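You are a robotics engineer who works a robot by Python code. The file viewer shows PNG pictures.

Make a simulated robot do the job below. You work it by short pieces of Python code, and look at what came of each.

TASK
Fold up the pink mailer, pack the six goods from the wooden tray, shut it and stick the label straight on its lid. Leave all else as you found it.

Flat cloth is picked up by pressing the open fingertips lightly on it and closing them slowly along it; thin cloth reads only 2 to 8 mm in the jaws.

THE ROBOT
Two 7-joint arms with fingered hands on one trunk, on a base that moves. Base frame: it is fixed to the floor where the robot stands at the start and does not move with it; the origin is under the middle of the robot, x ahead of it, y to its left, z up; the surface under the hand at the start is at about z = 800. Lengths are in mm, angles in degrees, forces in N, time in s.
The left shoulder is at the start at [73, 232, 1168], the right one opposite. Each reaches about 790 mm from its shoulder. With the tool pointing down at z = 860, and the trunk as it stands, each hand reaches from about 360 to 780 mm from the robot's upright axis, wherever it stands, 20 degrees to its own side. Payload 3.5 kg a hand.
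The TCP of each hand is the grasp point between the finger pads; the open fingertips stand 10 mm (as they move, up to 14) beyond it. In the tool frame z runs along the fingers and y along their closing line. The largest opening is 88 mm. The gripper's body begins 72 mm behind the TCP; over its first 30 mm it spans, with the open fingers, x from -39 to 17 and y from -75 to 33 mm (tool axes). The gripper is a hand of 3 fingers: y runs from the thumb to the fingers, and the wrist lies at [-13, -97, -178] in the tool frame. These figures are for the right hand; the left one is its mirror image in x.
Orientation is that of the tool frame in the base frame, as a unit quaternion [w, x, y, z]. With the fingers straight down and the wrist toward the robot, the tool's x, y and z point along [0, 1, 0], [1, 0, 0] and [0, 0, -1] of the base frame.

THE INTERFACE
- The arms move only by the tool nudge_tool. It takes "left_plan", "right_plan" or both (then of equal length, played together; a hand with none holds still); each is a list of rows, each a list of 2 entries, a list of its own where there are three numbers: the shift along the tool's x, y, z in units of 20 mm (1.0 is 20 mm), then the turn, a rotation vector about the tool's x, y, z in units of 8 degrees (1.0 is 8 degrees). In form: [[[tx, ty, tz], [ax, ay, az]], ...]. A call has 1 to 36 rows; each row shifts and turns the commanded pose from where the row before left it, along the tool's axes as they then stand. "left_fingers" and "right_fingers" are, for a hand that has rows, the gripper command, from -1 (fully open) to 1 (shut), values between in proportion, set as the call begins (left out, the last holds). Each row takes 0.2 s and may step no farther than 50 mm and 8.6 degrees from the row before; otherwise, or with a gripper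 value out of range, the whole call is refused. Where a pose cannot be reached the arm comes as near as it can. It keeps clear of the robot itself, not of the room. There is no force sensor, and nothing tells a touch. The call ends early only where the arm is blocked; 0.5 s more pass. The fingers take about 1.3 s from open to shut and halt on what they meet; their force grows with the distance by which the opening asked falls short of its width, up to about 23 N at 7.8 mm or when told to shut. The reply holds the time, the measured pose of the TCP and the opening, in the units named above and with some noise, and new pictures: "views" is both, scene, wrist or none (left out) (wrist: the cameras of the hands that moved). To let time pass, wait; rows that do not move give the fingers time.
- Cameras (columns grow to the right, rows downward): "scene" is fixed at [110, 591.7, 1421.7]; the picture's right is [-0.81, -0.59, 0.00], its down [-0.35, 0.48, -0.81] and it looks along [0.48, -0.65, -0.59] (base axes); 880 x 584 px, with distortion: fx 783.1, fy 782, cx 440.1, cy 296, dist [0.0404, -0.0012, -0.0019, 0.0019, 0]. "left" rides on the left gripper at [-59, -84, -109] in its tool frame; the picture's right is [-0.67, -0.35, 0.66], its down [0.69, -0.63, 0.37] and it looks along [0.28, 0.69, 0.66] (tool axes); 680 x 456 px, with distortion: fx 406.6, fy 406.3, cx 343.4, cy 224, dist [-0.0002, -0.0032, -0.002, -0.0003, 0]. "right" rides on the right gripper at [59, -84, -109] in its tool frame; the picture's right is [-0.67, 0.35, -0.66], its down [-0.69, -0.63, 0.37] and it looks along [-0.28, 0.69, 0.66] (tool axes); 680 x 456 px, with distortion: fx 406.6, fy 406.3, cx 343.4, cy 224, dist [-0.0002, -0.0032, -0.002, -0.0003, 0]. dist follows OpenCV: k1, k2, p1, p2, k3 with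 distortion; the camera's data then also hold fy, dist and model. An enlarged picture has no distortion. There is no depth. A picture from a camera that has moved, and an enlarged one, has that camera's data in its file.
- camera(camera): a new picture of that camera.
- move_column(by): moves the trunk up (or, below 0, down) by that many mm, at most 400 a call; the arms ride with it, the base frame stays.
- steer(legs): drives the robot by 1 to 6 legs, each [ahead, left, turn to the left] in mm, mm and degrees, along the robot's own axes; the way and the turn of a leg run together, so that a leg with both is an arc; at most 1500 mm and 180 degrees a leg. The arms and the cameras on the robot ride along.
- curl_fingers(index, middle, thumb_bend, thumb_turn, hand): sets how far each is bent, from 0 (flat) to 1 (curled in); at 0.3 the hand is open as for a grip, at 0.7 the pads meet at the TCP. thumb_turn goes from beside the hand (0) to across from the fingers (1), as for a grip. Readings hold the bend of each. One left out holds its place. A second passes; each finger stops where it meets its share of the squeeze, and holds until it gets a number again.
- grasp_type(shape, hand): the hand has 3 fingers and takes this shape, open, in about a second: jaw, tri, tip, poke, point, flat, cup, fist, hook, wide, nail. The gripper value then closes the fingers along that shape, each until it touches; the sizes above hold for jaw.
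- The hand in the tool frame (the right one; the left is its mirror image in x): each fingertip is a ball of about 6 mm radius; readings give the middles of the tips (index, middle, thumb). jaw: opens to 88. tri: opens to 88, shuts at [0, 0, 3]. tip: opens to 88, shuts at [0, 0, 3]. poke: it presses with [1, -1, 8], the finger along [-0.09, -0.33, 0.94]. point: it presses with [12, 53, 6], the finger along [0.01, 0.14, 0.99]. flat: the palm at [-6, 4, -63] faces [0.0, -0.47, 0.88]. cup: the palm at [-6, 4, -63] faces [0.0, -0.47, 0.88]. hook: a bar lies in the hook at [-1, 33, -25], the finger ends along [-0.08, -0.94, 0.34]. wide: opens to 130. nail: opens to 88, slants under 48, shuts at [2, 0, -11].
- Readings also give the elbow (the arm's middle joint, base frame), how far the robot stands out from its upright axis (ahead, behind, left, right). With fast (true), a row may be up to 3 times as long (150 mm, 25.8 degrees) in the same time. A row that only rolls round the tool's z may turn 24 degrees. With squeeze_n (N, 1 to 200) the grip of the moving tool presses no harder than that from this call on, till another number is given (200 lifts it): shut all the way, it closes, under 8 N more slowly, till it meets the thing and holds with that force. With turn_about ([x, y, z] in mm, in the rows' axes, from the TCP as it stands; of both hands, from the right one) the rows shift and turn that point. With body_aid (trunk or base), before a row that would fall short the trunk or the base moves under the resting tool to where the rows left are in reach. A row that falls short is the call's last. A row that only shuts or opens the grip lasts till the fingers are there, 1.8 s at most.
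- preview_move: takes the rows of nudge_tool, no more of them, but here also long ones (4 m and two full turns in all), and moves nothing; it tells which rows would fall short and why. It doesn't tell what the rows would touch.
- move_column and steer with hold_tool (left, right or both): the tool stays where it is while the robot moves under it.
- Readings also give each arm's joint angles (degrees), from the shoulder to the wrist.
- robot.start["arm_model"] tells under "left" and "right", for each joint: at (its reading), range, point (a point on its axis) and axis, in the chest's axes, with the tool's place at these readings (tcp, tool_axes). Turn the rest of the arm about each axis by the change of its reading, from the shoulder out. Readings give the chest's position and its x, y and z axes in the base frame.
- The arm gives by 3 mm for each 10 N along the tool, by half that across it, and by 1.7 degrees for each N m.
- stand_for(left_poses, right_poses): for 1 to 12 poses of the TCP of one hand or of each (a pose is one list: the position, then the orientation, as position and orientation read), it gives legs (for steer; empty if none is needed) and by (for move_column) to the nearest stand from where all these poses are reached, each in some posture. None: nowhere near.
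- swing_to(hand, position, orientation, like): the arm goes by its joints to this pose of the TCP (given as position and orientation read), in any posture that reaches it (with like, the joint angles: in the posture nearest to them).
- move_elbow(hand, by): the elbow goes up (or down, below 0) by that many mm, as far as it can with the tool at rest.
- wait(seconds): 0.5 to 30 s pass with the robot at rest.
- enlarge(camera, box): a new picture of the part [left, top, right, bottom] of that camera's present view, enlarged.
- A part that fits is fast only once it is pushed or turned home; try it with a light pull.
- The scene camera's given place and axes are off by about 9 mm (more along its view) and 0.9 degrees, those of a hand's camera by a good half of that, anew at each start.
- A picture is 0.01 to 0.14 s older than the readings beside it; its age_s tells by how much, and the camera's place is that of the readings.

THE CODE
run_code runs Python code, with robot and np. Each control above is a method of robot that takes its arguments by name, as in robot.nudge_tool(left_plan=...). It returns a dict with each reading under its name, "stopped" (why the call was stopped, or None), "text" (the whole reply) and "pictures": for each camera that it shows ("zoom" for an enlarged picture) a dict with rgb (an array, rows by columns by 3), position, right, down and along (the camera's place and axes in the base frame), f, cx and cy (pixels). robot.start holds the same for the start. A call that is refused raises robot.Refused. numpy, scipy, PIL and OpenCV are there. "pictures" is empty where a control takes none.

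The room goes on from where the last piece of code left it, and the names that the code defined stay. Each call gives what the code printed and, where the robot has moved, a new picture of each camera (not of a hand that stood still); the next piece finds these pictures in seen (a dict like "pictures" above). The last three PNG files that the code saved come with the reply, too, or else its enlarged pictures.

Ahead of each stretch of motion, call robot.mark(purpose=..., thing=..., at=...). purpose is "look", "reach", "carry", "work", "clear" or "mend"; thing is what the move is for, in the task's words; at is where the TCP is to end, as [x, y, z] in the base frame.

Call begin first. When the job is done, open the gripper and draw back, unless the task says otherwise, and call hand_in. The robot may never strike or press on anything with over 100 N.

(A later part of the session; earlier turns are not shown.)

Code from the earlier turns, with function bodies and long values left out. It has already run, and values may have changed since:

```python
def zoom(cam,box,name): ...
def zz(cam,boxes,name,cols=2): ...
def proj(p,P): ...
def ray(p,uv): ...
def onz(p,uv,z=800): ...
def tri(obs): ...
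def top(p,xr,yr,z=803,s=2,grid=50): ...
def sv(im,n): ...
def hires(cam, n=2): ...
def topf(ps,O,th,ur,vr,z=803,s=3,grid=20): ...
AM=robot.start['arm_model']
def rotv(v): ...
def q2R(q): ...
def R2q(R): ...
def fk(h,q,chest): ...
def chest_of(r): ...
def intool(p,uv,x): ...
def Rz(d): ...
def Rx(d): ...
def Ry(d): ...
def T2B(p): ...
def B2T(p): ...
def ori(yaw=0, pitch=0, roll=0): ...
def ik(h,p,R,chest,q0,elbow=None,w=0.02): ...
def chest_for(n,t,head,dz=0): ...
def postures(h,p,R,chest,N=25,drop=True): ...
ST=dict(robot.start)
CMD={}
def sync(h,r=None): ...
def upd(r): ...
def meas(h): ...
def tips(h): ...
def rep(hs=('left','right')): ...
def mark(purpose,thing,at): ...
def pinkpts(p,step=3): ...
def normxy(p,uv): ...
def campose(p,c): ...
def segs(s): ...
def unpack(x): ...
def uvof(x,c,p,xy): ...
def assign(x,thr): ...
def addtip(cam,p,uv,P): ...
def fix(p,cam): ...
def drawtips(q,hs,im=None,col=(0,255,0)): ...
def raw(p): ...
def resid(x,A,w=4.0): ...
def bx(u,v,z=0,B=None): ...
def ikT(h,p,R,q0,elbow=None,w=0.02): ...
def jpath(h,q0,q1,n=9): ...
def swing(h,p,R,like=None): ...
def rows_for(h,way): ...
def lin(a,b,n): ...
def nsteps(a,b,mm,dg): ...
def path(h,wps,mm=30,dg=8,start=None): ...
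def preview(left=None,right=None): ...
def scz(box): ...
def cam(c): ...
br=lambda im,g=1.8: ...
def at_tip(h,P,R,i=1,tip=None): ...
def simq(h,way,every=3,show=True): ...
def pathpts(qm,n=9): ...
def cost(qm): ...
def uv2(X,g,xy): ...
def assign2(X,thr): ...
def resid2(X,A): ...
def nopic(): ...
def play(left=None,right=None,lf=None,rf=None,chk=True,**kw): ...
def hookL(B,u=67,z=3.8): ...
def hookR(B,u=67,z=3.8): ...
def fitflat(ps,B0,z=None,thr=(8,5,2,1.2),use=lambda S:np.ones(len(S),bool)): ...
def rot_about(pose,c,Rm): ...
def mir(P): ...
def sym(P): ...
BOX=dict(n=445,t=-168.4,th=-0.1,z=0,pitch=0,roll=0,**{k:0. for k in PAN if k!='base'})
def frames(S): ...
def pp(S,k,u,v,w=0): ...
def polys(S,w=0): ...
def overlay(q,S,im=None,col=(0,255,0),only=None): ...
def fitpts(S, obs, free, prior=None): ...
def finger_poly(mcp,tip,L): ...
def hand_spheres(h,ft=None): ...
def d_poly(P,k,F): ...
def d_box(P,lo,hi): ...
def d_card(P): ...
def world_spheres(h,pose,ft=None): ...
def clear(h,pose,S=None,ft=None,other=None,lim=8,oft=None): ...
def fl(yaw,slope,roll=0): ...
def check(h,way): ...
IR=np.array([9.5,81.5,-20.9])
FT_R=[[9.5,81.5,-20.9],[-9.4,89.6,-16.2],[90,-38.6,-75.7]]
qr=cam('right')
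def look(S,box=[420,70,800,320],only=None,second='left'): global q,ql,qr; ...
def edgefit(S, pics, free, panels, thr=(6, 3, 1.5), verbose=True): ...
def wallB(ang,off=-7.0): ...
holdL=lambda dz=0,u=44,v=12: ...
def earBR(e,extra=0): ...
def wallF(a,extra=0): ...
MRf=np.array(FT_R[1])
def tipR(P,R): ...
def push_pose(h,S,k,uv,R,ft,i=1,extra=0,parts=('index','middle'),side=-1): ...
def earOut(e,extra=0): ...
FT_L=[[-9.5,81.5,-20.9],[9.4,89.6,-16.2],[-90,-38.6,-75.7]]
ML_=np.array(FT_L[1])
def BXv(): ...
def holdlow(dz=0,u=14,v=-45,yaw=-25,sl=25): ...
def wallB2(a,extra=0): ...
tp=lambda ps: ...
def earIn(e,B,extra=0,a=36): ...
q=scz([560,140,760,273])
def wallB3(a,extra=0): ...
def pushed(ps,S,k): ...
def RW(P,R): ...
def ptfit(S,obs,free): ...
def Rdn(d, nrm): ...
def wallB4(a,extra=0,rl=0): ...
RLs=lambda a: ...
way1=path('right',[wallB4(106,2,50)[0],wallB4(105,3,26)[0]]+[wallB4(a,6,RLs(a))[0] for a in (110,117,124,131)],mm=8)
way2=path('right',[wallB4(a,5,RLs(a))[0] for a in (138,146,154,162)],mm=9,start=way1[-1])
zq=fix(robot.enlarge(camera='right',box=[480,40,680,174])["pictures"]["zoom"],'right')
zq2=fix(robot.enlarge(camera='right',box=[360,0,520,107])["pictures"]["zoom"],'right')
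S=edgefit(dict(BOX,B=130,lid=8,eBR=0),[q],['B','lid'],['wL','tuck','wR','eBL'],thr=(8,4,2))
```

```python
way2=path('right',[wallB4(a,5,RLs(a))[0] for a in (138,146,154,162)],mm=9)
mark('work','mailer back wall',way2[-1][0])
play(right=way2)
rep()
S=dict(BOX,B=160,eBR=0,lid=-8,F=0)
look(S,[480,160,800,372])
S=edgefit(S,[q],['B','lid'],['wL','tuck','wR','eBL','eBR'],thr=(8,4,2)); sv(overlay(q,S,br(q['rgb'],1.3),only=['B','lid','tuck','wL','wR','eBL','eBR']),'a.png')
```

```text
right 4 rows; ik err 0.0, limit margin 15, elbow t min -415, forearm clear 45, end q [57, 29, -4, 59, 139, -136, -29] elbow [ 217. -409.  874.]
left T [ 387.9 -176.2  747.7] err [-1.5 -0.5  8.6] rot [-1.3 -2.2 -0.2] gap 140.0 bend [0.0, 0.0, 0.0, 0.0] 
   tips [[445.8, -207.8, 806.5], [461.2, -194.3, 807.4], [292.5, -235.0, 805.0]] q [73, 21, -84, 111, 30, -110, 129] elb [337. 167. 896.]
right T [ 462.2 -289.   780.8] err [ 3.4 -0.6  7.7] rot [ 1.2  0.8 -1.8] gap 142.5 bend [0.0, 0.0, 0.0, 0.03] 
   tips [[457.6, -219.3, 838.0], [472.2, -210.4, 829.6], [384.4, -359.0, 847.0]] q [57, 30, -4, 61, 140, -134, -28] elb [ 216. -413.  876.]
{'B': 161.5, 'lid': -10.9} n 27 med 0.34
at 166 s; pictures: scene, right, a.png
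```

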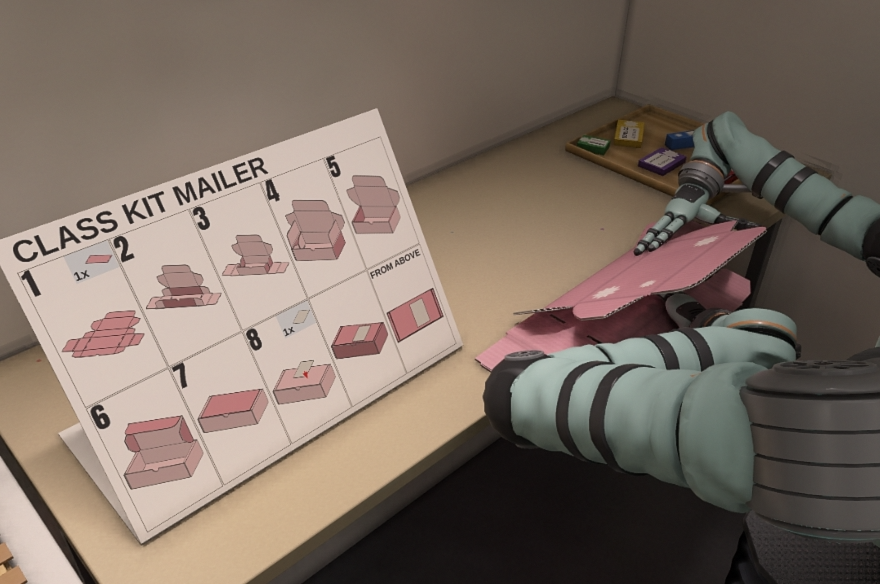

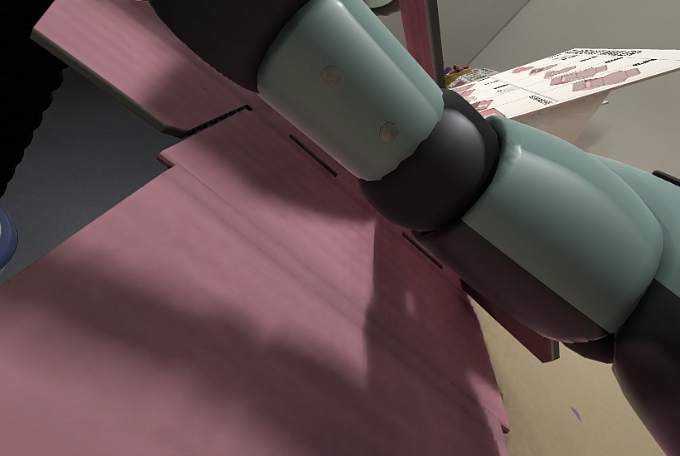

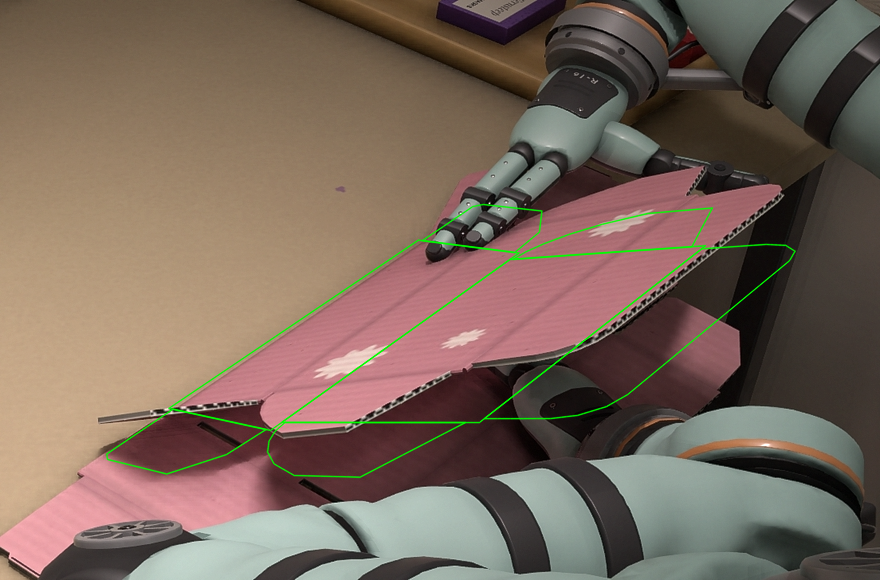

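```python
obs=[(q,'tuck',(260,-92.7,-1),(745,184)),(q,'wR',(202.8,-149.1,-1),(703,167)),(q,'wL',(202.8,149.1,-1),(280,430)),(q,'wL',(220.4,96.5,-1),(455,371))]
obs=[(q,'wR',(202.8,-149.1,-1),(703,167)),(q,'tuck',(282.6,-70,-1),(781,193)),(q,'wL',(202.8,149.1,-1),(348,429)),(q,'wL',(220.4,96.5,-1),(455,371))]
S=ptfit(dict(BOX,B=150,lid=-3),obs,['B','lid','tuck'])
S=edgefit(S,[q],['B','lid','tuck','eBL'],['wL','tuck','wR','eBL'],thr=(8,4,2)); sv(overlay(q,S,br(q['rgb'],1.3),only=['B','lid','tuck','wL','wR','eBL','eBR','oL']),'a.png')
z=scz([490,270,610,350]); sv(overlay(z,S,br(z['rgb'],1.5),only=['B','lid','wL','eBL','oL']),'b.png'); sv(br(z['rgb'],1.5),'c.png')
```

```text
{'B': 147.4, 'lid': -0.8, 'tuck': -3.4} res mm [-0.3 -0.3 -3.9  1.6 -0.9  0.2 -1.6  0.7]
{'B': 148.3, 'lid': -3.1, 'tuck': 0.4, 'eBL': 1.3} n 137 med 0.32
at 166 s; pictures: a.png, b.png, c.png
```

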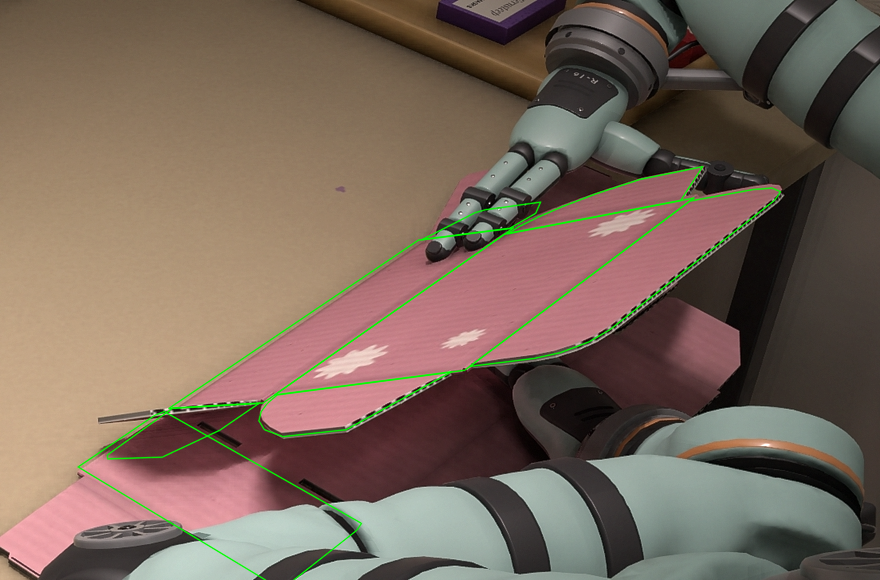

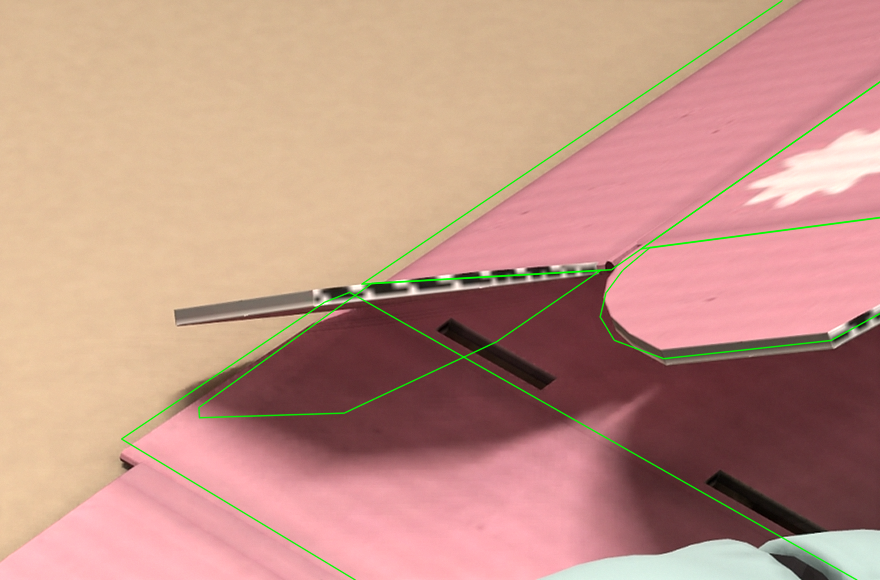

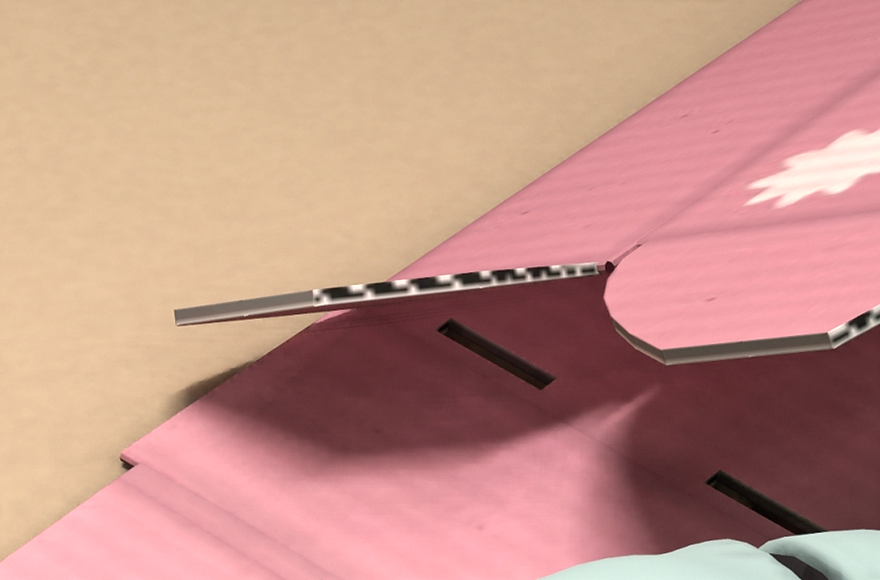

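```python
p,R=CMD['right']; w=(p+np.array([-5,0,-13.]),R)
print(clear('right',w,None,FT_R,lim=12))
mark('work','mailer back wall',w[0])
play(right=path('right',[w],mm=5)) if True else None
rep()
look(S,[480,160,800,372])
S=edgefit(dict(S,B=157,lid=-10),[q],['B','lid','tuck'],['wL','tuck','wR'],thr=(12,6,3,1.5)); sv(overlay(q,S,br(q['rgb'],1.3),only=['B','lid','tuck','wL','wR','eBL','eBR']),'a.png')
```

```text
index/table 3, middle/table -1, thumb/table 9, wrist/tray 9
right 3 rows; ik err 0.0, limit margin 25, elbow t min -410, forearm clear 37, end q [56, 29, -4, 60, 138, -135, -31] elbow [ 211. -409.  868.]
right T [ 459.8 -288.1  778.3] err [ 6.   0.3 18.2] rot [ 2.9  1.1 -2.5] gap 143.8 bend [0.0, 0.0, 0.0, 0.03] 
   tips [[456.9, -220.1, 840.7], [472.4, -210.4, 831.1], [381.4, -359.1, 842.7]] q [56, 30, -4, 60, 140, -133, -29] elb [ 212. -413.  874.]
Traceback (most recent call last):
  File "code98", line 4, in <module>
    play(right=path('right',[w],mm=5)) if True else None
    ~~~~^^^^^^^^^^^^^^^^^^^^^^^^^^^^^^
  File "code28", line 25, in play
    rep(list(W)); raise RuntimeError('stopped or short: %s, off %.1f'%(r['stopped'],off))
                  ^^^^^^^^^^^^^^^^^^^^^^^^^^^^^^^^^^^^^^^^^^^^^^^^^^^^^^^^^^^^^^^^^^^^^^^
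RuntimeError: stopped or short: None, off 19.1
at 167 s; pictures: scene, right
```

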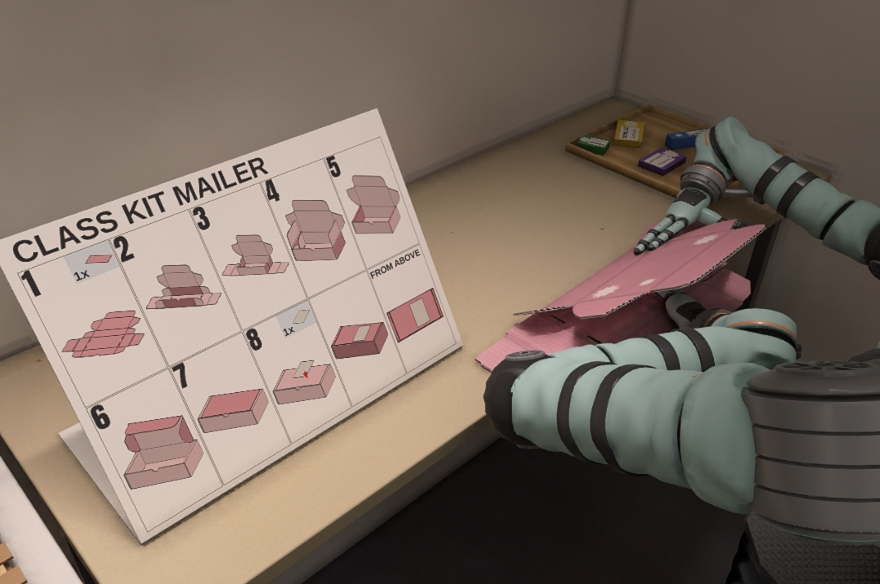

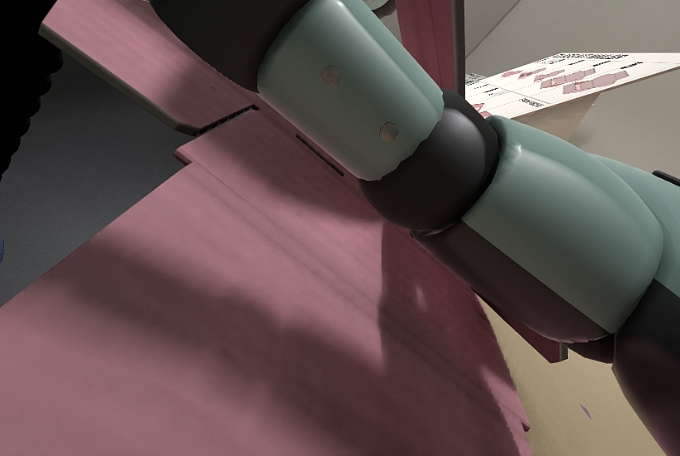

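```python
z=scz([610,170,770,276]); sv(br(z['rgb'],1.5),'a.png')
qr=cam('right'); ql=cam('left'); q=scz([480,160,800,372])
S=edgefit(dict(S,B=146,lid=-3),[q],['B','lid','tuck'],['wL','tuck','wR'],thr=(6,3,1.5))
sv(np.hstack([br(ql['rgb'],1.6),overlay(qr,dict(S,eBR=-25),br(qr['rgb'],1.6),only=['eBR','wR'])]),'b.png')
for e in (0,-25,-45): print(e,clear('right',meas('right'),dict(S,eBR=e),np.array(ST['right_fingertips']),other=meas('left'),oft=FT_L,lim=15))
print(clear('left',meas('left'),S,np.array(ST['left_fingertips']),lim=25))
o=simq('right',[meas('right')]); print(o[0][2].round(0))
```

```text
{'B': 147.7, 'lid': -3.6, 'tuck': 0.8} n 116 med 0.22
0 index/B 0, middle/B -1, index/lid -2, middle/lid 9, index/eBR 7, middle/eBR 10, palm/eBR 11, index/wR 2, middle/wR 12, palm/wR 14, middle/other 9
-25 index/B 0, middle/B -1, index/lid -2, middle/lid 9, index/eBR 4, middle/eBR -1, palm/eBR -3, index/wR 2, middle/wR 12, palm/wR 14, middle/other 9
-45 index/B 0, middle/B -1, index/lid -2, middle/lid 9, index/eBR 3, middle/eBR -8, palm/eBR 2, index/wR 2, middle/wR 12, palm/wR 14, middle/other 9
index/table 0, middle/table 1, index/base -2, middle/base -1, palm/base 11, index/F 5, middle/F 10, thumb/F -10, palm/F 4, wrist/F 10, index/B 22, middle/B 13, index/lid 22, middle/lid 14
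0 q [  57.   30.   -4.   59.  140. -133.  -29.] e 0.0 wrist [ 498. -445.  901.] elbow [ 214. -411.  874.]
[[  -3. -212. 1046.]
 [   6. -279. 1050.]
 [  62. -320.  992.]
 [ 214. -411.  874.]
 [ 307. -432.  866.]
 [ 498. -445.  901.]
 [ 491. -398.  874.]]
at 167 s; pictures: a.png, b.png
```

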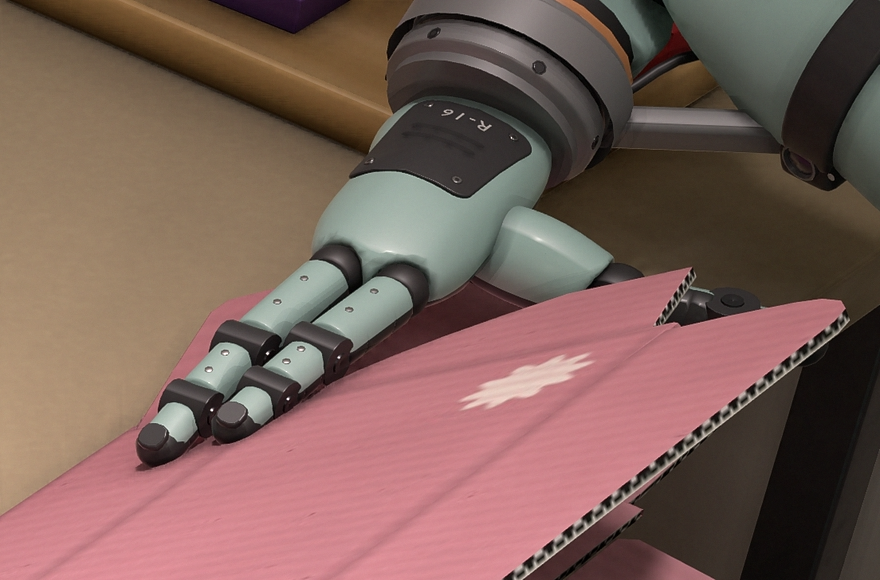

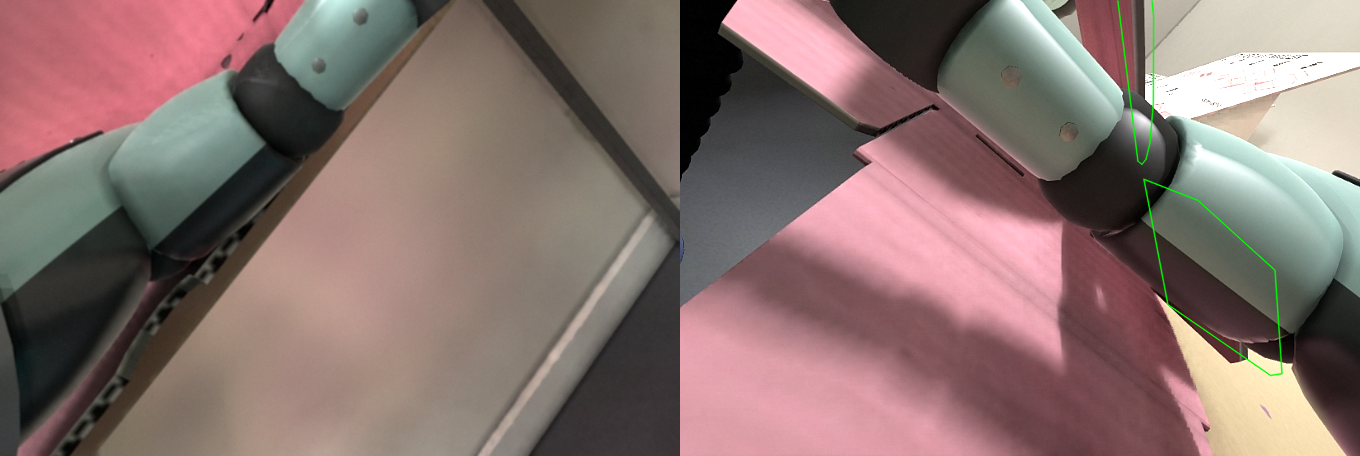

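```python
z=scz([490,270,610,350])
S=ptfit(dict(S,eBL=-25),[(z,'eBL',(99.5,157.6,0),(177,317)),(z,'eBL',(113.5,132,0),(316,297))],['eBL'])
def wallB5(a,extra=0,al=42,be=0,rl=12,r=57,v=-70):
    S=dict(BOX,B=a,eBR=-40,lid=-10,F=0); Rk=frames(S)['B'][0]; r_,v_,w_=Rk.T
    d=v_+np.tan(np.radians(al))*w_-np.tan(np.radians(be))*r_
    R=Rdn(d,w_*np.cos(np.radians(rl))-r_*np.sin(np.radians(rl)))
    return push_pose('right',S,'B',(57+r,v),R,FT_R,i=0,extra=extra),S
for al,be in [(38,0),(42,10),(45,20),(50,20)]:
  for a in (150,162):
    w,S_=wallB5(a,0,al,be); print(al,be,a,(w[0]+w[1]@np.array(IR)).round(0),(w[0]+w[1]@np.array(MRf)).round(0),clear('right',w,S_,FT_R,lim=10)); simq('right',path('right',[w]),every=50)
```

```text
{'eBL': -19.9} res mm [23.7 -2.8 28.4 -2.6]
38 0 150 [ 464. -218.  836.] [ 478. -206.  827.] index/B 0, middle/B 0, index/lid 1
0 q [  62.   30.  -10.   54.  141. -139.  -27.] e 0.0 wrist [ 519. -425.  915.] elbow [ 233. -406.  895.]
2 q [  77.   30.  -22.   37.  148. -151.  -20.] e 0.0 wrist [ 565. -397.  957.] elbow [ 278. -380.  956.]
38 0 162 [ 457. -218.  826.] [ 474. -206.  820.] index/B 0, middle/B -0, index/lid 1
0 q [  59.   30.   -7.   59.  137. -137.  -30.] e 0.0 wrist [ 509. -425.  917.] elbow [ 224. -408.  883.]
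2 q [  67.   31.  -14.   57.  136. -141.  -26.] e 0.0 wrist [ 531. -398.  964.] elbow [ 248. -403.  915.]
42 10 150 [ 464. -218.  836.] [ 480. -209.  826.] index/B 1, middle/B -0, index/lid 2
0 q [  59.   31.   -9.   59.  138. -136.  -26.] e 0.0 wrist [ 508. -427.  917.] elbow [ 223. -411.  885.]
3 q [  72.   34.  -23.   54.  143. -144.  -11.] e 0.0 wrist [ 544. -388.  982.] elbow [ 260. -408.  943.]
42 10 162 [ 457. -218.  826.] [ 475. -209.  819.] index/B 1, middle/B -0, index/lid 2
0 q [  58.   31.   -7.   64.  135. -134.  -27.] e 0.0 wrist [ 499. -424.  925.] elbow [ 216. -414.  878.]
2 q [  63.   34.  -14.   70.  131. -136.  -17.] e 0.0 wrist [ 506. -390.  984.] elbow [ 231. -421.  905.]
45 20 150 [ 464. -217.  837.] [ 481. -212.  825.] index/B 1, middle/B -0, index/lid 2
0 q [  58.   31.   -8.   63.  137. -134.  -24.] e 0.0 wrist [ 501. -425.  922.] elbow [ 217. -416.  881.]
3 q [  69.   38.  -24.   66.  139. -138.   -1.] e 0.0 wrist [ 522. -380. 1001.] elbow [ 246. -428.  937.]
45 20 162 [ 457. -218.  826.] [ 476. -212.  819.] index/B 1, middle/B 0, index/lid 2
0 q [  56.   31.   -6.   66.  134. -132.  -26.] e 0.0 wrist [ 491. -426.  921.] elbow [ 208. -416.  871.]
3 q [  60.   37.  -15.   80.  126. -132.   -7.] e 0.0 wrist [ 480. -382.  998.] elbow [ 216. -436.  898.]
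50 20 150 [ 464. -217.  837.] [ 481. -212.  825.] index/B 2, middle/B 0, index/lid 3
0 q [  58.   31.   -8.   62.  137. -135.  -25.] e 0.0 wrist [ 502. -425.  919.] elbow [ 218. -414.  881.]
4 q [  73.   38.  -28.   63.  141. -142.   -1.] e 0.0 wrist [ 533. -365. 1012.] elbow [ 257. -420.  952.]
50 20 162 [ 458. -218.  827.] [ 476. -212.  819.] index/B 2, middle/B 0, index/lid 3
0 q [  56.   31.   -7.   66.  134. -133.  -25.] e 0.0 wrist [ 494. -423.  925.] elbow [ 211. -416.  874.]
3 q [  63.   38.  -18.   79.  127. -135.   -6.] e 0.0 wrist [ 489. -367. 1011.] elbow [ 227. -434.  913.]
at 167 s; pictures: 323_zoom.png
```

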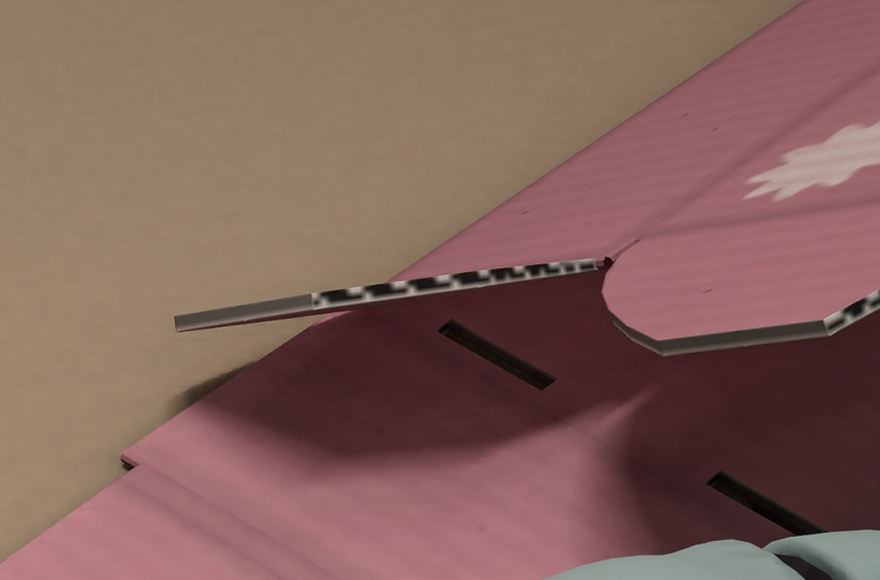

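```python
way=path('right',[wallB5(150,7,34,8,12,57)[0],wallB5(153,7,45,14,12,57)[0],wallB5(162,7,45,12,12,57)[0]],mm=7)
mark('work','mailer back wall',way[-1][0])
try: play(right=way)
except RuntimeError as e: print(e)
rep()
look(S,[480,160,800,372])
S=edgefit(dict(S,B=158,lid=-10),[q],['B','lid','tuck'],['wL','tuck','wR'],thr=(12,6,3,1.5)); sv(overlay(q,S,br(q['rgb'],1.3),only=['B','lid','tuck','wL','wR','eBL','eBR']),'a.png')
```

```text
right 11 rows; ik err 0.0, limit margin 21, elbow t min -422, forearm clear 45, end q [62, 34, -15, 72, 129, -137, -15] elbow [ 230. -422.  904.]
left T [ 387.7 -176.3  747.9] err [-1.7 -0.5  8.8] rot [-1.3 -1.9 -0.2] gap 140.1 bend [0.0, 0.0, 0.0, 0.0] 
   tips [[446.0, -207.8, 806.4], [461.3, -194.3, 807.2], [292.7, -235.2, 805.8]] q [73, 21, -84, 111, 30, -110, 129] elb [334. 167. 896.]
right T [ 466.4 -300.1  812.2] err [-0.1  0.2  7.5] rot [ 2.3 -0.1 -0.7] gap 142.2 bend [0.0, 0.01, 0.0, 0.03] 
   tips [[459.4, -214.4, 835.0], [480.7, -211.6, 823.2], [385.8, -338.2, 898.1]] q [62, 35, -14, 73, 131, -136, -14] elb [ 228. -425.  902.]
{'B': 148.9, 'lid': -2.2, 'tuck': 24.6} n 56 med 0.47
at 170 s; pictures: scene, right, a.png
```

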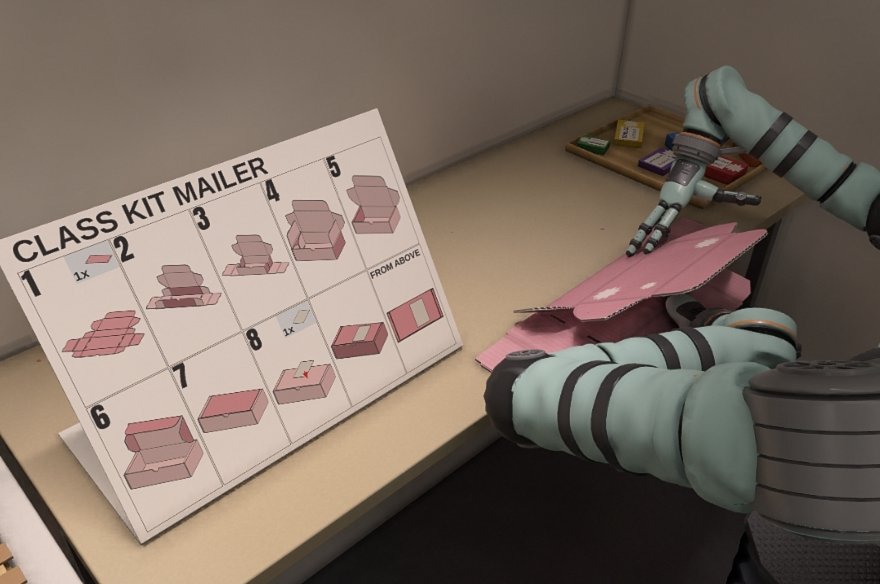

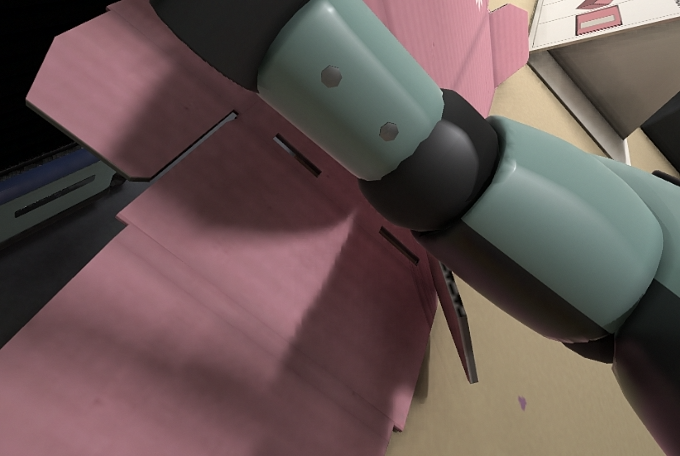

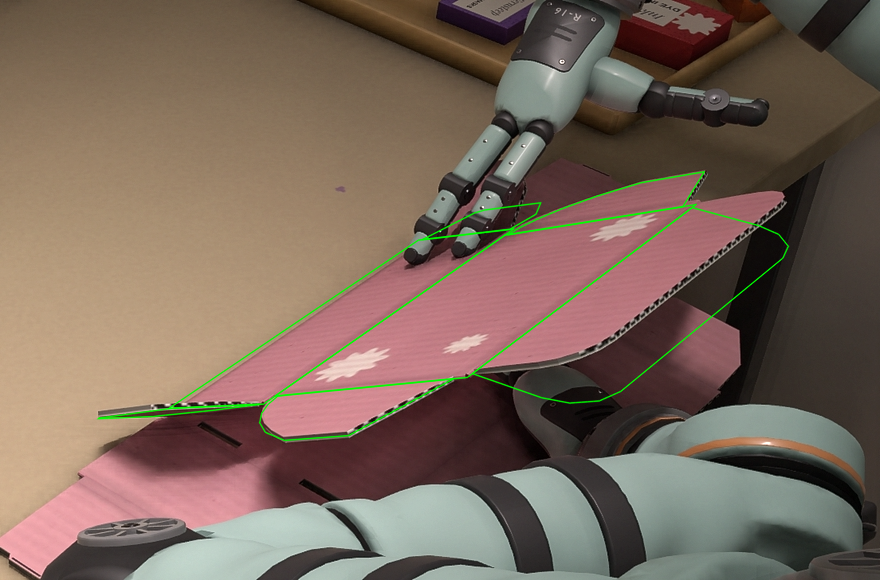

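```python
def earBR2(e,extra=0,B=79):
    S=dict(BOX,B=B,eBR=e,lid=0,F=0)
    R=fl(np.interp(e,[0,60,100],[82,76,62]),np.interp(e,[0,60,100],[20,22,26]))
    return push_pose('right',S,'eBR',(np.interp(e,[0,90],[92,88]),-105-np.interp(e,[0,60,100],[30,36,36])),R,FT_R,i=1,extra=extra),S
rel=[wallB5(146,0,40,12,12,60)[0]]+[wallB3(a,-1)[0] for a in (128,112,98,86)]
wA=RW(pp(dict(BOX,B=78),'B',57+56,-88,-13),fl(84,17))
wB=RW(pp(dict(BOX,B=78),'B',57+42,-125,-13),fl(83,19))
ear=[earBR2(e,2)[0] for e in (12,28,44,60,76,90,100)]
way=path('right',rel+[wA,wB]+ear,mm=15)
for w,S_ in [(rel[0],dict(BOX,B=146,eBR=-20)),(rel[1],dict(BOX,B=128,eBR=0)),(rel[4],dict(BOX,B=86,eBR=3)),(wA,dict(BOX,B=78,eBR=5)),(wB,dict(BOX,B=78,eBR=5))]+[earBR2(e,0) for e in (12,28,44,60,76,90,100)]:
    print((w[0]+w[1]@np.array(IR)).round(0),(w[0]+w[1]@np.array(MRf)).round(0),clear('right',w,S_,FT_R,other=CMD['left'],oft=FT_L,lim=6))
o=simq('right',way,every=3)
```

```text
[ 464. -218.  841.] [ 479. -209.  829.] index/B 1, middle/B -0, index/lid 1
[ 471. -223.  865.] [ 489. -212.  864.] index/lid 3, index/wR 5
[ 524. -223.  874.] [ 542. -212.  873.] index/lid 2, index/wR 2
[ 534. -233.  853.] [ 554. -226.  852.] index/B 2, index/lid 4, index/eBR 2, index/wR 3
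[ 533. -270.  839.] [ 552. -263.  838.] index/eBR 4
[ 518. -292.  832.] [ 538. -286.  831.] index/eBR 0
[ 503. -296.  835.] [ 523. -290.  833.] index/eBR 0
[ 488. -294.  837.] [ 508. -289.  835.] index/eBR -0
[ 473. -286.  839.] [ 494. -281.  837.] index/eBR 0
[ 464. -272.  840.] [ 485. -269.  838.] index/eBR 0, middle/eBR 2
[ 460. -259.  840.] [ 481. -259.  838.] index/eBR 1, middle/eBR 0
[ 459. -252.  841.] [ 480. -253.  838.] index/eBR 3, middle/eBR -0
0 q [  66.   35.  -18.   66.  134. -139.  -11.] e 0.0 wrist [ 516. -385.  986.] elbow [ 240. -420.  917.]
3 q [  70.   34.  -19.   54.  144. -141.  -11.] e 0.0 wrist [ 537. -406.  975.] elbow [ 253. -413.  934.]
6 q [  63.   31.   -5.   56.  140. -135.  -28.] e 0.0 wrist [ 518. -438.  948.] elbow [ 236. -410.  901.]
9 q [  67.   28.   -0.   46.  139. -135.  -37.] e 0.0 wrist [ 532. -449.  935.] elbow [ 251. -396.  913.]
12 q [  79.   27.   -0.   22.  132. -131.  -51.] e 0.0 wrist [ 558. -452.  930.] elbow [ 283. -376.  967.]
15 q [  68.   29.    0.   40.  126. -121.  -47.] e 0.0 wrist [ 531. -472.  922.] elbow [ 252. -401.  921.]
18 q [  67.   32.    1.   39.  126. -122.  -48.] e 0.0 wrist [ 519. -502.  918.] elbow [ 245. -416.  921.]
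21 q [  59.   35.    2.   51.  128. -121.  -42.] e 0.0 wrist [ 492. -515.  919.] elbow [ 217. -435.  897.]
24 q [  52.   36.    3.   65.  128. -119.  -36.] e 0.0 wrist [ 461. -513.  926.] elbow [ 185. -449.  874.]
27 q [  44.   37.    4.   80.  124. -113.  -28.] e 0.0 wrist [ 426. -492.  933.] elbow [ 153. -455.  851.]
30 q [  38.   35.    4.   94.  115. -106.  -19.] e 0.0 wrist [ 391. -462.  942.] elbow [ 126. -453.  832.]
31 q [  36.   35.    4.   99.  111. -104.  -15.] e 0.0 wrist [ 379. -448.  946.] elbow [ 118. -451.  826.]
at 170 s; pictures: none, as the robot has not moved
```

```python
mark('work','mailer back wall and right back ear',way[-1][0])
wend=(ear[-1][0]+np.array([-10,-22,0]),ear[-1][1])
play(right=way+path('right',[wend],start=way[-1],mm=15))
rep()
S=dict(BOX,B=78,eBR=92,lid=0,F=0,eBL=-12,tuck=0)
look(S,[440,60,820,312])
S=edgefit(S,[q,qr],['B','lid','eBR','eBL','n','t','th'],['wL','tuck','wR','eBL','eBR','iR','oR','eFR'],thr=(10,5,2.5,1.5)); sv(overlay(q,S,br(q['rgb'],1.3)),'a.png')
```

```text
right 34 rows; ik err 0.0, limit margin 17, elbow t min -462, forearm clear 47, end q [35, 37, 6, 98, 114, -105, -16] elbow [ 107. -462.  829.]
left T [ 388.1 -176.4  747.9] err [-1.4 -0.7  8.8] rot [-1.3 -1.9 -0.2] gap 140.4 bend [0.0, 0.0, 0.0, 0.0] 
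   tips [[446.4, -208.0, 806.4], [461.7, -194.4, 807.2], [293.1, -235.3, 805.8]] q [73, 21, -84, 111, 30, -110, 129] elb [337. 168. 896.]
right T [ 421.  -340.5  800.1] err [-2.6  0.5  0.7] rot [-0.  -0.2 -0.2] gap 138.5 bend [0.01, 0.0, 0.0, 0.03] 
   tips [[446.2, -272.3, 841.0], [466.3, -271.2, 839.6], [314.6, -348.0, 862.9]] q [34, 35, 8, 100, 114, -108, -14] elb [ 105. -456.  820.]
{'B': 80.5, 'lid': 1.6, 'eBR': 70.5, 'eBL': -8.3, 'n': 446.0, 't': -144.8, 'th': 1.9} n 227 med 0.37
at 177 s; pictures: scene, right, a.png
```

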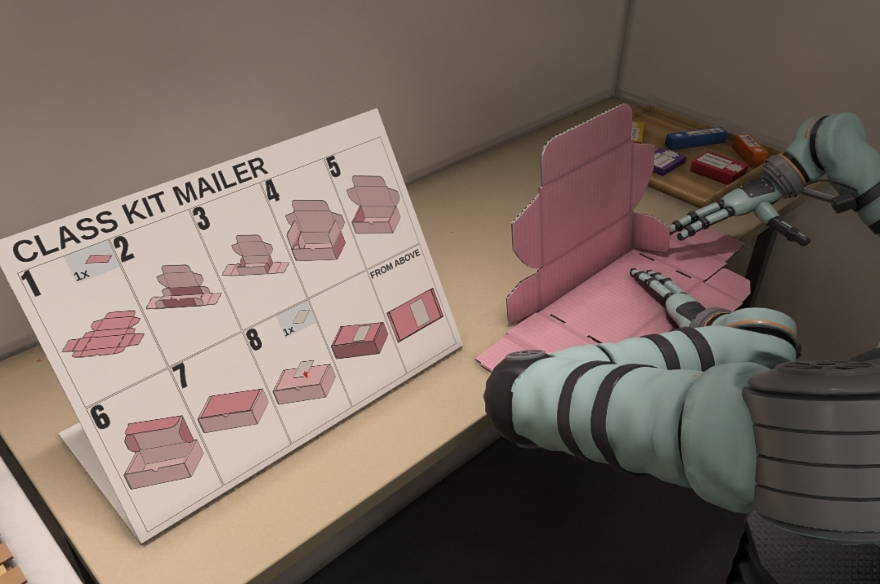

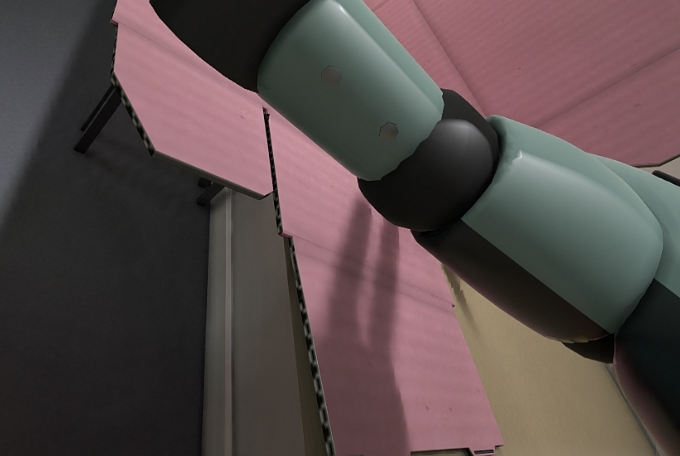

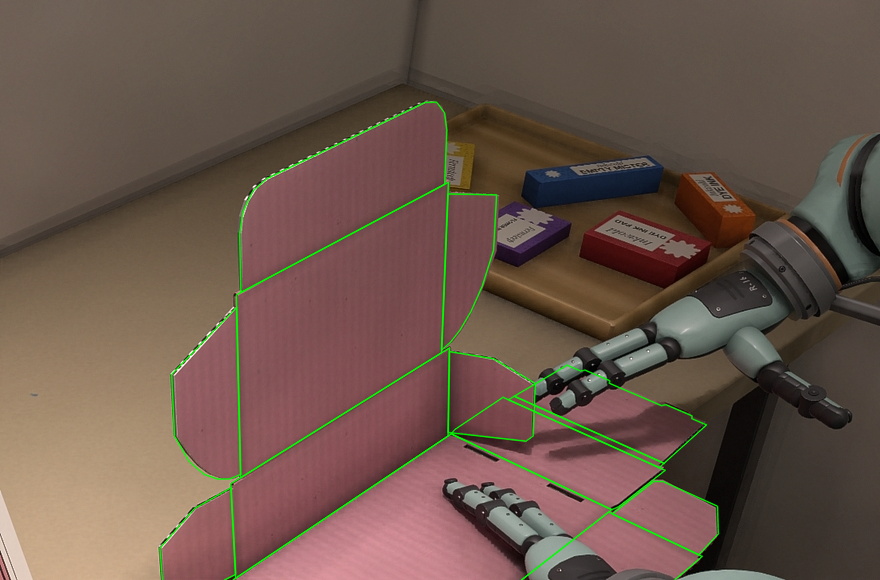

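```python
BOX.update(n=446.0,t=-144.8,th=1.9,B=80.5,lid=1.6,eBL=-8,eBR=70)
def earBR3(e,extra=0,B=80):
    S=dict(BOX,B=B,eBR=e,F=0)
    R=fl(np.interp(e,[70,110,165],[64,58,42]),np.interp(e,[70,110,165],[27,30,34]))
    return push_pose('right',S,'eBR',(57+np.interp(e,[70,100,165],[26,17,17]),-105-41),R,FT_R,i=1,extra=extra),S
for e in (80,95,110,125,140,152,163):
    w,S_=earBR3(e,0); print(e,(w[0]+w[1]@np.array(IR)).round(0),(w[0]+w[1]@np.array(MRf)).round(0),clear('right',w,S_,FT_R,other=meas('left'),oft=FT_L,lim=7),'|',clear('left',meas('left'),S_,FT_L,lim=12).count('eBR'))
way=path('right',[earBR3(e,np.interp(e,[80,163],[0,4]))[0] for e in (80,95,110,125,140,152,163)],mm=14)
o=simq('right',way,every=3)
print(o[-1][2].round(0), simq('left',[meas('left')],show=False)[0][2].round(0))
```

```text
80 [ 452. -262.  833.] [ 472. -263.  830.] index/eBR 3, middle/eBR 0 | 0
95 [ 448. -251.  829.] [ 469. -253.  826.] index/eBR 5, middle/eBR -0 | 0
110 [ 448. -239.  828.] [ 469. -242.  825.] middle/eBR 0 | 0
125 [ 451. -227.  827.] [ 472. -231.  824.] middle/eBR -0, index/other 5 | 0
140 [ 457. -216.  827.] [ 477. -222.  823.] middle/eBR -0, index/other 2 | 0
152 [ 464. -209.  826.] [ 483. -216.  822.] middle/eBR -0, index/other 1 | 0
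163 [ 471. -203.  825.] [ 490. -211.  821.] middle/eBR 0, index/other 0 | 0
0 q [  35.   34.    7.   99.  112. -109.  -14.] e 0.0 wrist [ 374. -459.  945.] elbow [ 114. -451.  823.]
3 q [  33.   33.    4.  106.  104. -106.   -6.] e 0.0 wrist [ 359. -424.  948.] elbow [ 106. -442.  813.]
6 q [  33.   30.    1.  113.   93. -104.    6.] e 0.0 wrist [ 345. -381.  954.] elbow [ 105. -427.  803.]
8 q [  34.   27.   -3.  115.   84. -105.   15.] e 0.0 wrist [ 345. -351.  957.] elbow [ 113. -415.  799.]
[[  -2. -213. 1045.]
 [   0. -280. 1046.]
 [  26. -321.  969.]
 [ 113. -415.  799.]
 [ 200. -402.  837.]
 [ 345. -351.  957.]
 [ 373. -325.  918.]] [[  47.  129. 1045.]
 [  77.  189. 1053.]
 [ 156.  191. 1008.]
 [ 335.  168.  897.]
 [ 321.   75.  877.]
 [ 242. -102.  867.]
 [ 287. -121.  842.]]
at 177 s; pictures: none, as the robot has not moved
```

```python
mark('work','mailer right back ear',way[-1][0])
play(right=way)
rep(['right'])
S=dict(BOX,eBR=160)
look(S,[580,170,760,290])
S=edgefit(S,[q,scz([440,60,820,312])],['B','lid','eBR'],['wL','tuck','wR','eBL','eBR'],thr=(8,4,2)); sv(overlay(q,S,br(q['rgb'],1.5)),'a.png')
```

```text
right 9 rows; ik err 0.0, limit margin 29, elbow t min -451, forearm clear 106, end q [34, 27, -3, 115, 84, -105, 15] elbow [ 113. -415.  799.]
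right T [ 422.1 -262.9  794.1] err [-1.  -1.1  1.1] rot [-0.1 -0.4 -0.2] gap 138.5 bend [0.0, 0.01, 0.0, 0.03] 
   tips [[471.9, -203.7, 825.0], [487.3, -209.8, 817.8], [325.6, -228.6, 863.7]] q [34, 29, -4, 117, 84, -104, 16] elb [ 115. -420.  804.]
{'B': 69.2, 'lid': 16.6, 'eBR': 147.0} n 64 med 0.86
at 180 s; pictures: scene, right, a.png
```

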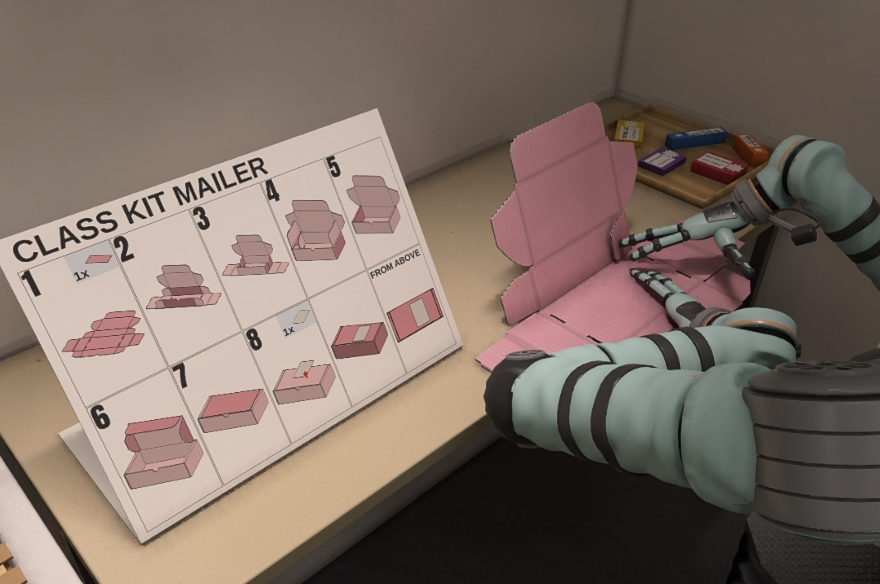

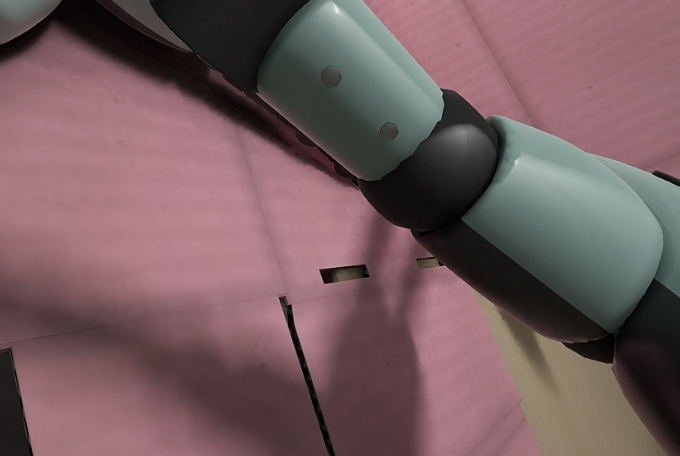

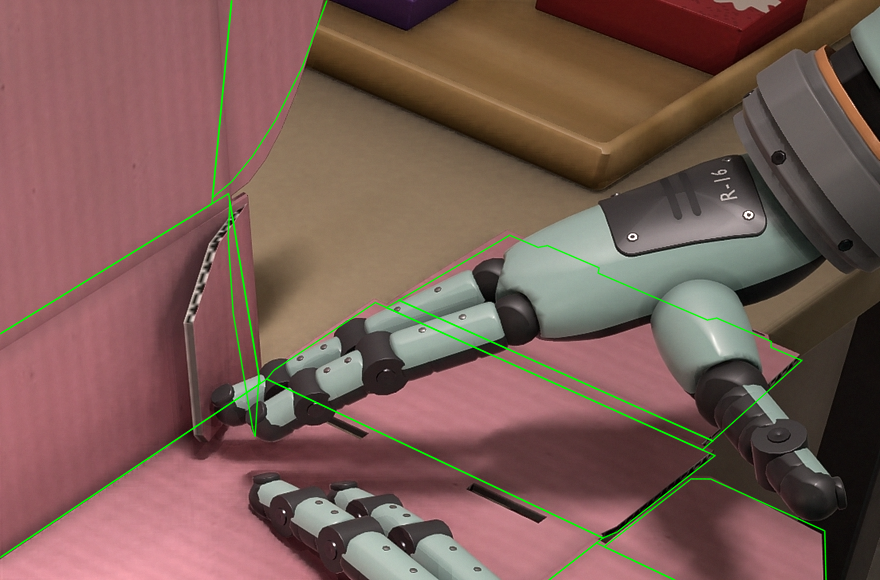

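```python
z=q; q2=scz([440,60,820,312])
S=dict(BOX,B=72,lid=1.5,eBR=160)
S=edgefit(S,[q2],['B','lid'],['wL','tuck','wR'],thr=(14,8,4,2))
obs=[(z,'eBR',(115.5,-105,0),(243,197)),(z,'eBR',(113.5,-132,0),(212,248)),(z,'eBR',(99.5,-157.6,0),(188,321)),(z,'eBR',(63.5,-157.6,0),(197,434))]
S=ptfit(S,obs,['eBR','B'])
sv(overlay(z,S,br(z['rgb'],1.5)),'a.png')
```

```text
{'B': 67.5, 'lid': 0.7} n 139 med 0.32
{'eBR': 164.8, 'B': 73.8} res mm [-0.1  1.6  0.1 -1.4 -0.4  0.5  0.3  0.8]
at 180 s; pictures: a.png
```

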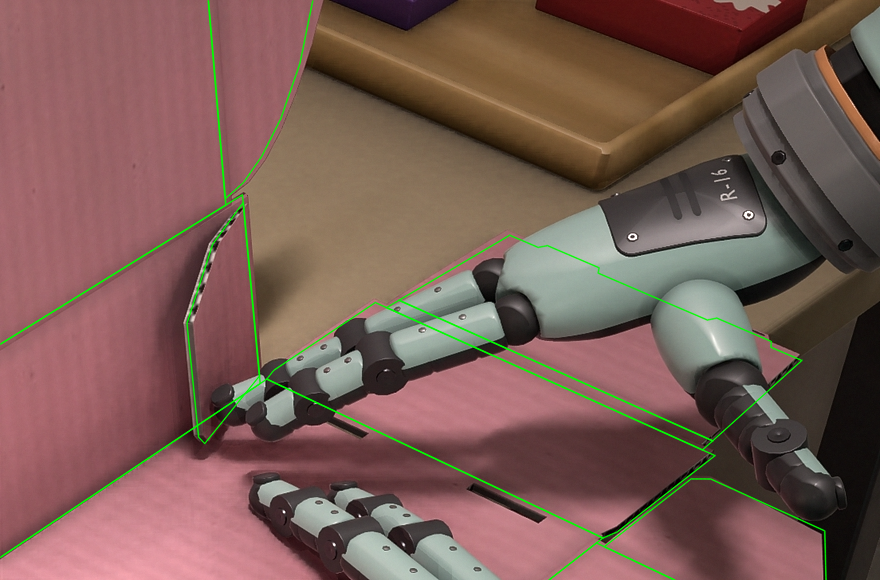

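```python
BOX.update(B=76,eBR=92,F=7)
def holdS(dz=0,u=19,v=22,yaw=-55,sl=72): return at_tip('left',bx(u,v,6+dz,BXv()),fl(yaw,sl),tip=ML_)
def wallF2(a,extra=0):
    S=dict(BOX,F=a,eFR=np.interp(a,[130,149],[0,-24]),eFL=np.interp(a,[130,149],[0,-24])); R=fl(np.interp(a,[0,90,150],[60,52,52]),np.interp(a,[0,60,110,150],[6,14,27,40]))
    return push_pose('right',S,'F',(-57-np.interp(a,[0,40,110,150],[42,45,45,49]),-42),R,FT_R,i=1,extra=extra),S
HL=holdS(0)
print('L tips',[(HL[0]+HL[1]@np.array(t_)).round(0) for t_ in FT_L])
for a in (5,30,60,90,110,130,140,150):
    w,S_=wallF2(a); print(a,(w[0]+w[1]@np.array(IR)).round(0),(w[0]+w[1]@np.array(MRf)).round(0),clear('right',w,S_,FT_R,other=HL,oft=FT_L,lim=7),'| L:',clear('left',HL,S_,FT_L,lim=9))
p,R=CMD['left']
wl=path('left',[(p+np.array([0,0,32.]),R),holdS(30,14,0,-40,48),holdS(14),holdS(2)],mm=25)
for w in wl: print((w[0]+w[1]@np.array(ML_)).round(0),clear('left',w,BOX,FT_L,lim=6))
o=simq('left',wl,every=2)
print(np.array(AM['left']['range']).tolist())
```

```text
L tips [array([ 446., -129.,  816.]), array([ 464., -122.,  808.]), array([ 337., -114.,  925.])]
5 [ 326. -189.  790.] [ 347. -190.  791.] middle/F 0 | L: middle/table 2, index/base 8, middle/base -0
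30 [ 327. -188.  816.] [ 348. -190.  816.] middle/F -0 | L: middle/table 2, index/base 8, middle/base -0
60 [ 341. -186.  837.] [ 362. -190.  836.] middle/F -0 | L: middle/table 2, index/base 8, middle/base -0
90 [ 363. -185.  848.] [ 383. -189.  846.] middle/F -0 | L: middle/table 2, index/base 8, middle/base -0
110 [ 379. -184.  848.] [ 399. -188.  846.] middle/F 0 | L: middle/table 2, index/base 8, middle/base -0
130 [ 395. -183.  845.] [ 415. -188.  842.] middle/F -0 | L: middle/table 2, index/base 8, middle/base -0, index/F 4
140 [ 402. -183.  841.] [ 423. -188.  837.] middle/F 0 | L: middle/table 2, index/base 8, middle/base -0, index/F -1
150 [ 409. -182.  836.] [ 429. -187.  832.] middle/F 0 | L: middle/table 2, index/base 8, middle/base -0, index/F -4
[ 464. -196.  805.] index/table 0, middle/table -1, index/base -2, middle/base -3, thumb/F -8
[ 464. -196.  821.] 
[ 465. -186.  825.] 
[ 466. -176.  829.] 
[ 465. -166.  832.] 
[ 463. -156.  835.] 
[ 460. -144.  838.] 
[ 462. -140.  834.] 
[ 464. -135.  830.] 
[ 464. -129.  826.] 
[ 464. -122.  822.] 
[ 464. -122.  810.] middle/table 4, middle/base 2
0 q [  74.   21.  -82.  111.   34. -110.  127.] e 0.0 wrist [ 247. -105.  881.] elbow [338. 167. 901.]
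2 q [  77.   26.  -77.  117.   45. -110.  121.] e 0.0 wrist [263. -87. 925.] elbow [351. 186. 925.]
4 q [  81.   35.  -71.  121.   64. -102.  108.] e 0.0 wrist [297. -58. 977.] elbow [365. 221. 965.]
6 q [ 85.  42. -66. 120.  84. -98.  93.] e 0.0 wrist [ 335.  -36. 1021.] elbow [369. 249. 999.]
8 q [  89.   42.  -65.  111.  101. -101.   78.] e 0.0 wrist [ 381.  -44. 1043.] elbow [ 374.  242. 1019.]
10 q [  93.   40.  -66.  100.  118. -108.   67.] e 0.0 wrist [ 423.  -58. 1057.] elbow [ 379.  226. 1037.]
11 q [  92.   40.  -66.  100.  116. -108.   66.] e 0.0 wrist [ 423.  -58. 1045.] elbow [ 378.  226. 1028.]
[[-66.0, 170.0], [-23.0, 147.0], [-147.0, 147.0], [2.0, 144.0], [-164.0, 164.0], [-164.0, 164.0], [-172.0, 172.0]]
at 180 s; pictures: none, as the robot has not moved
```

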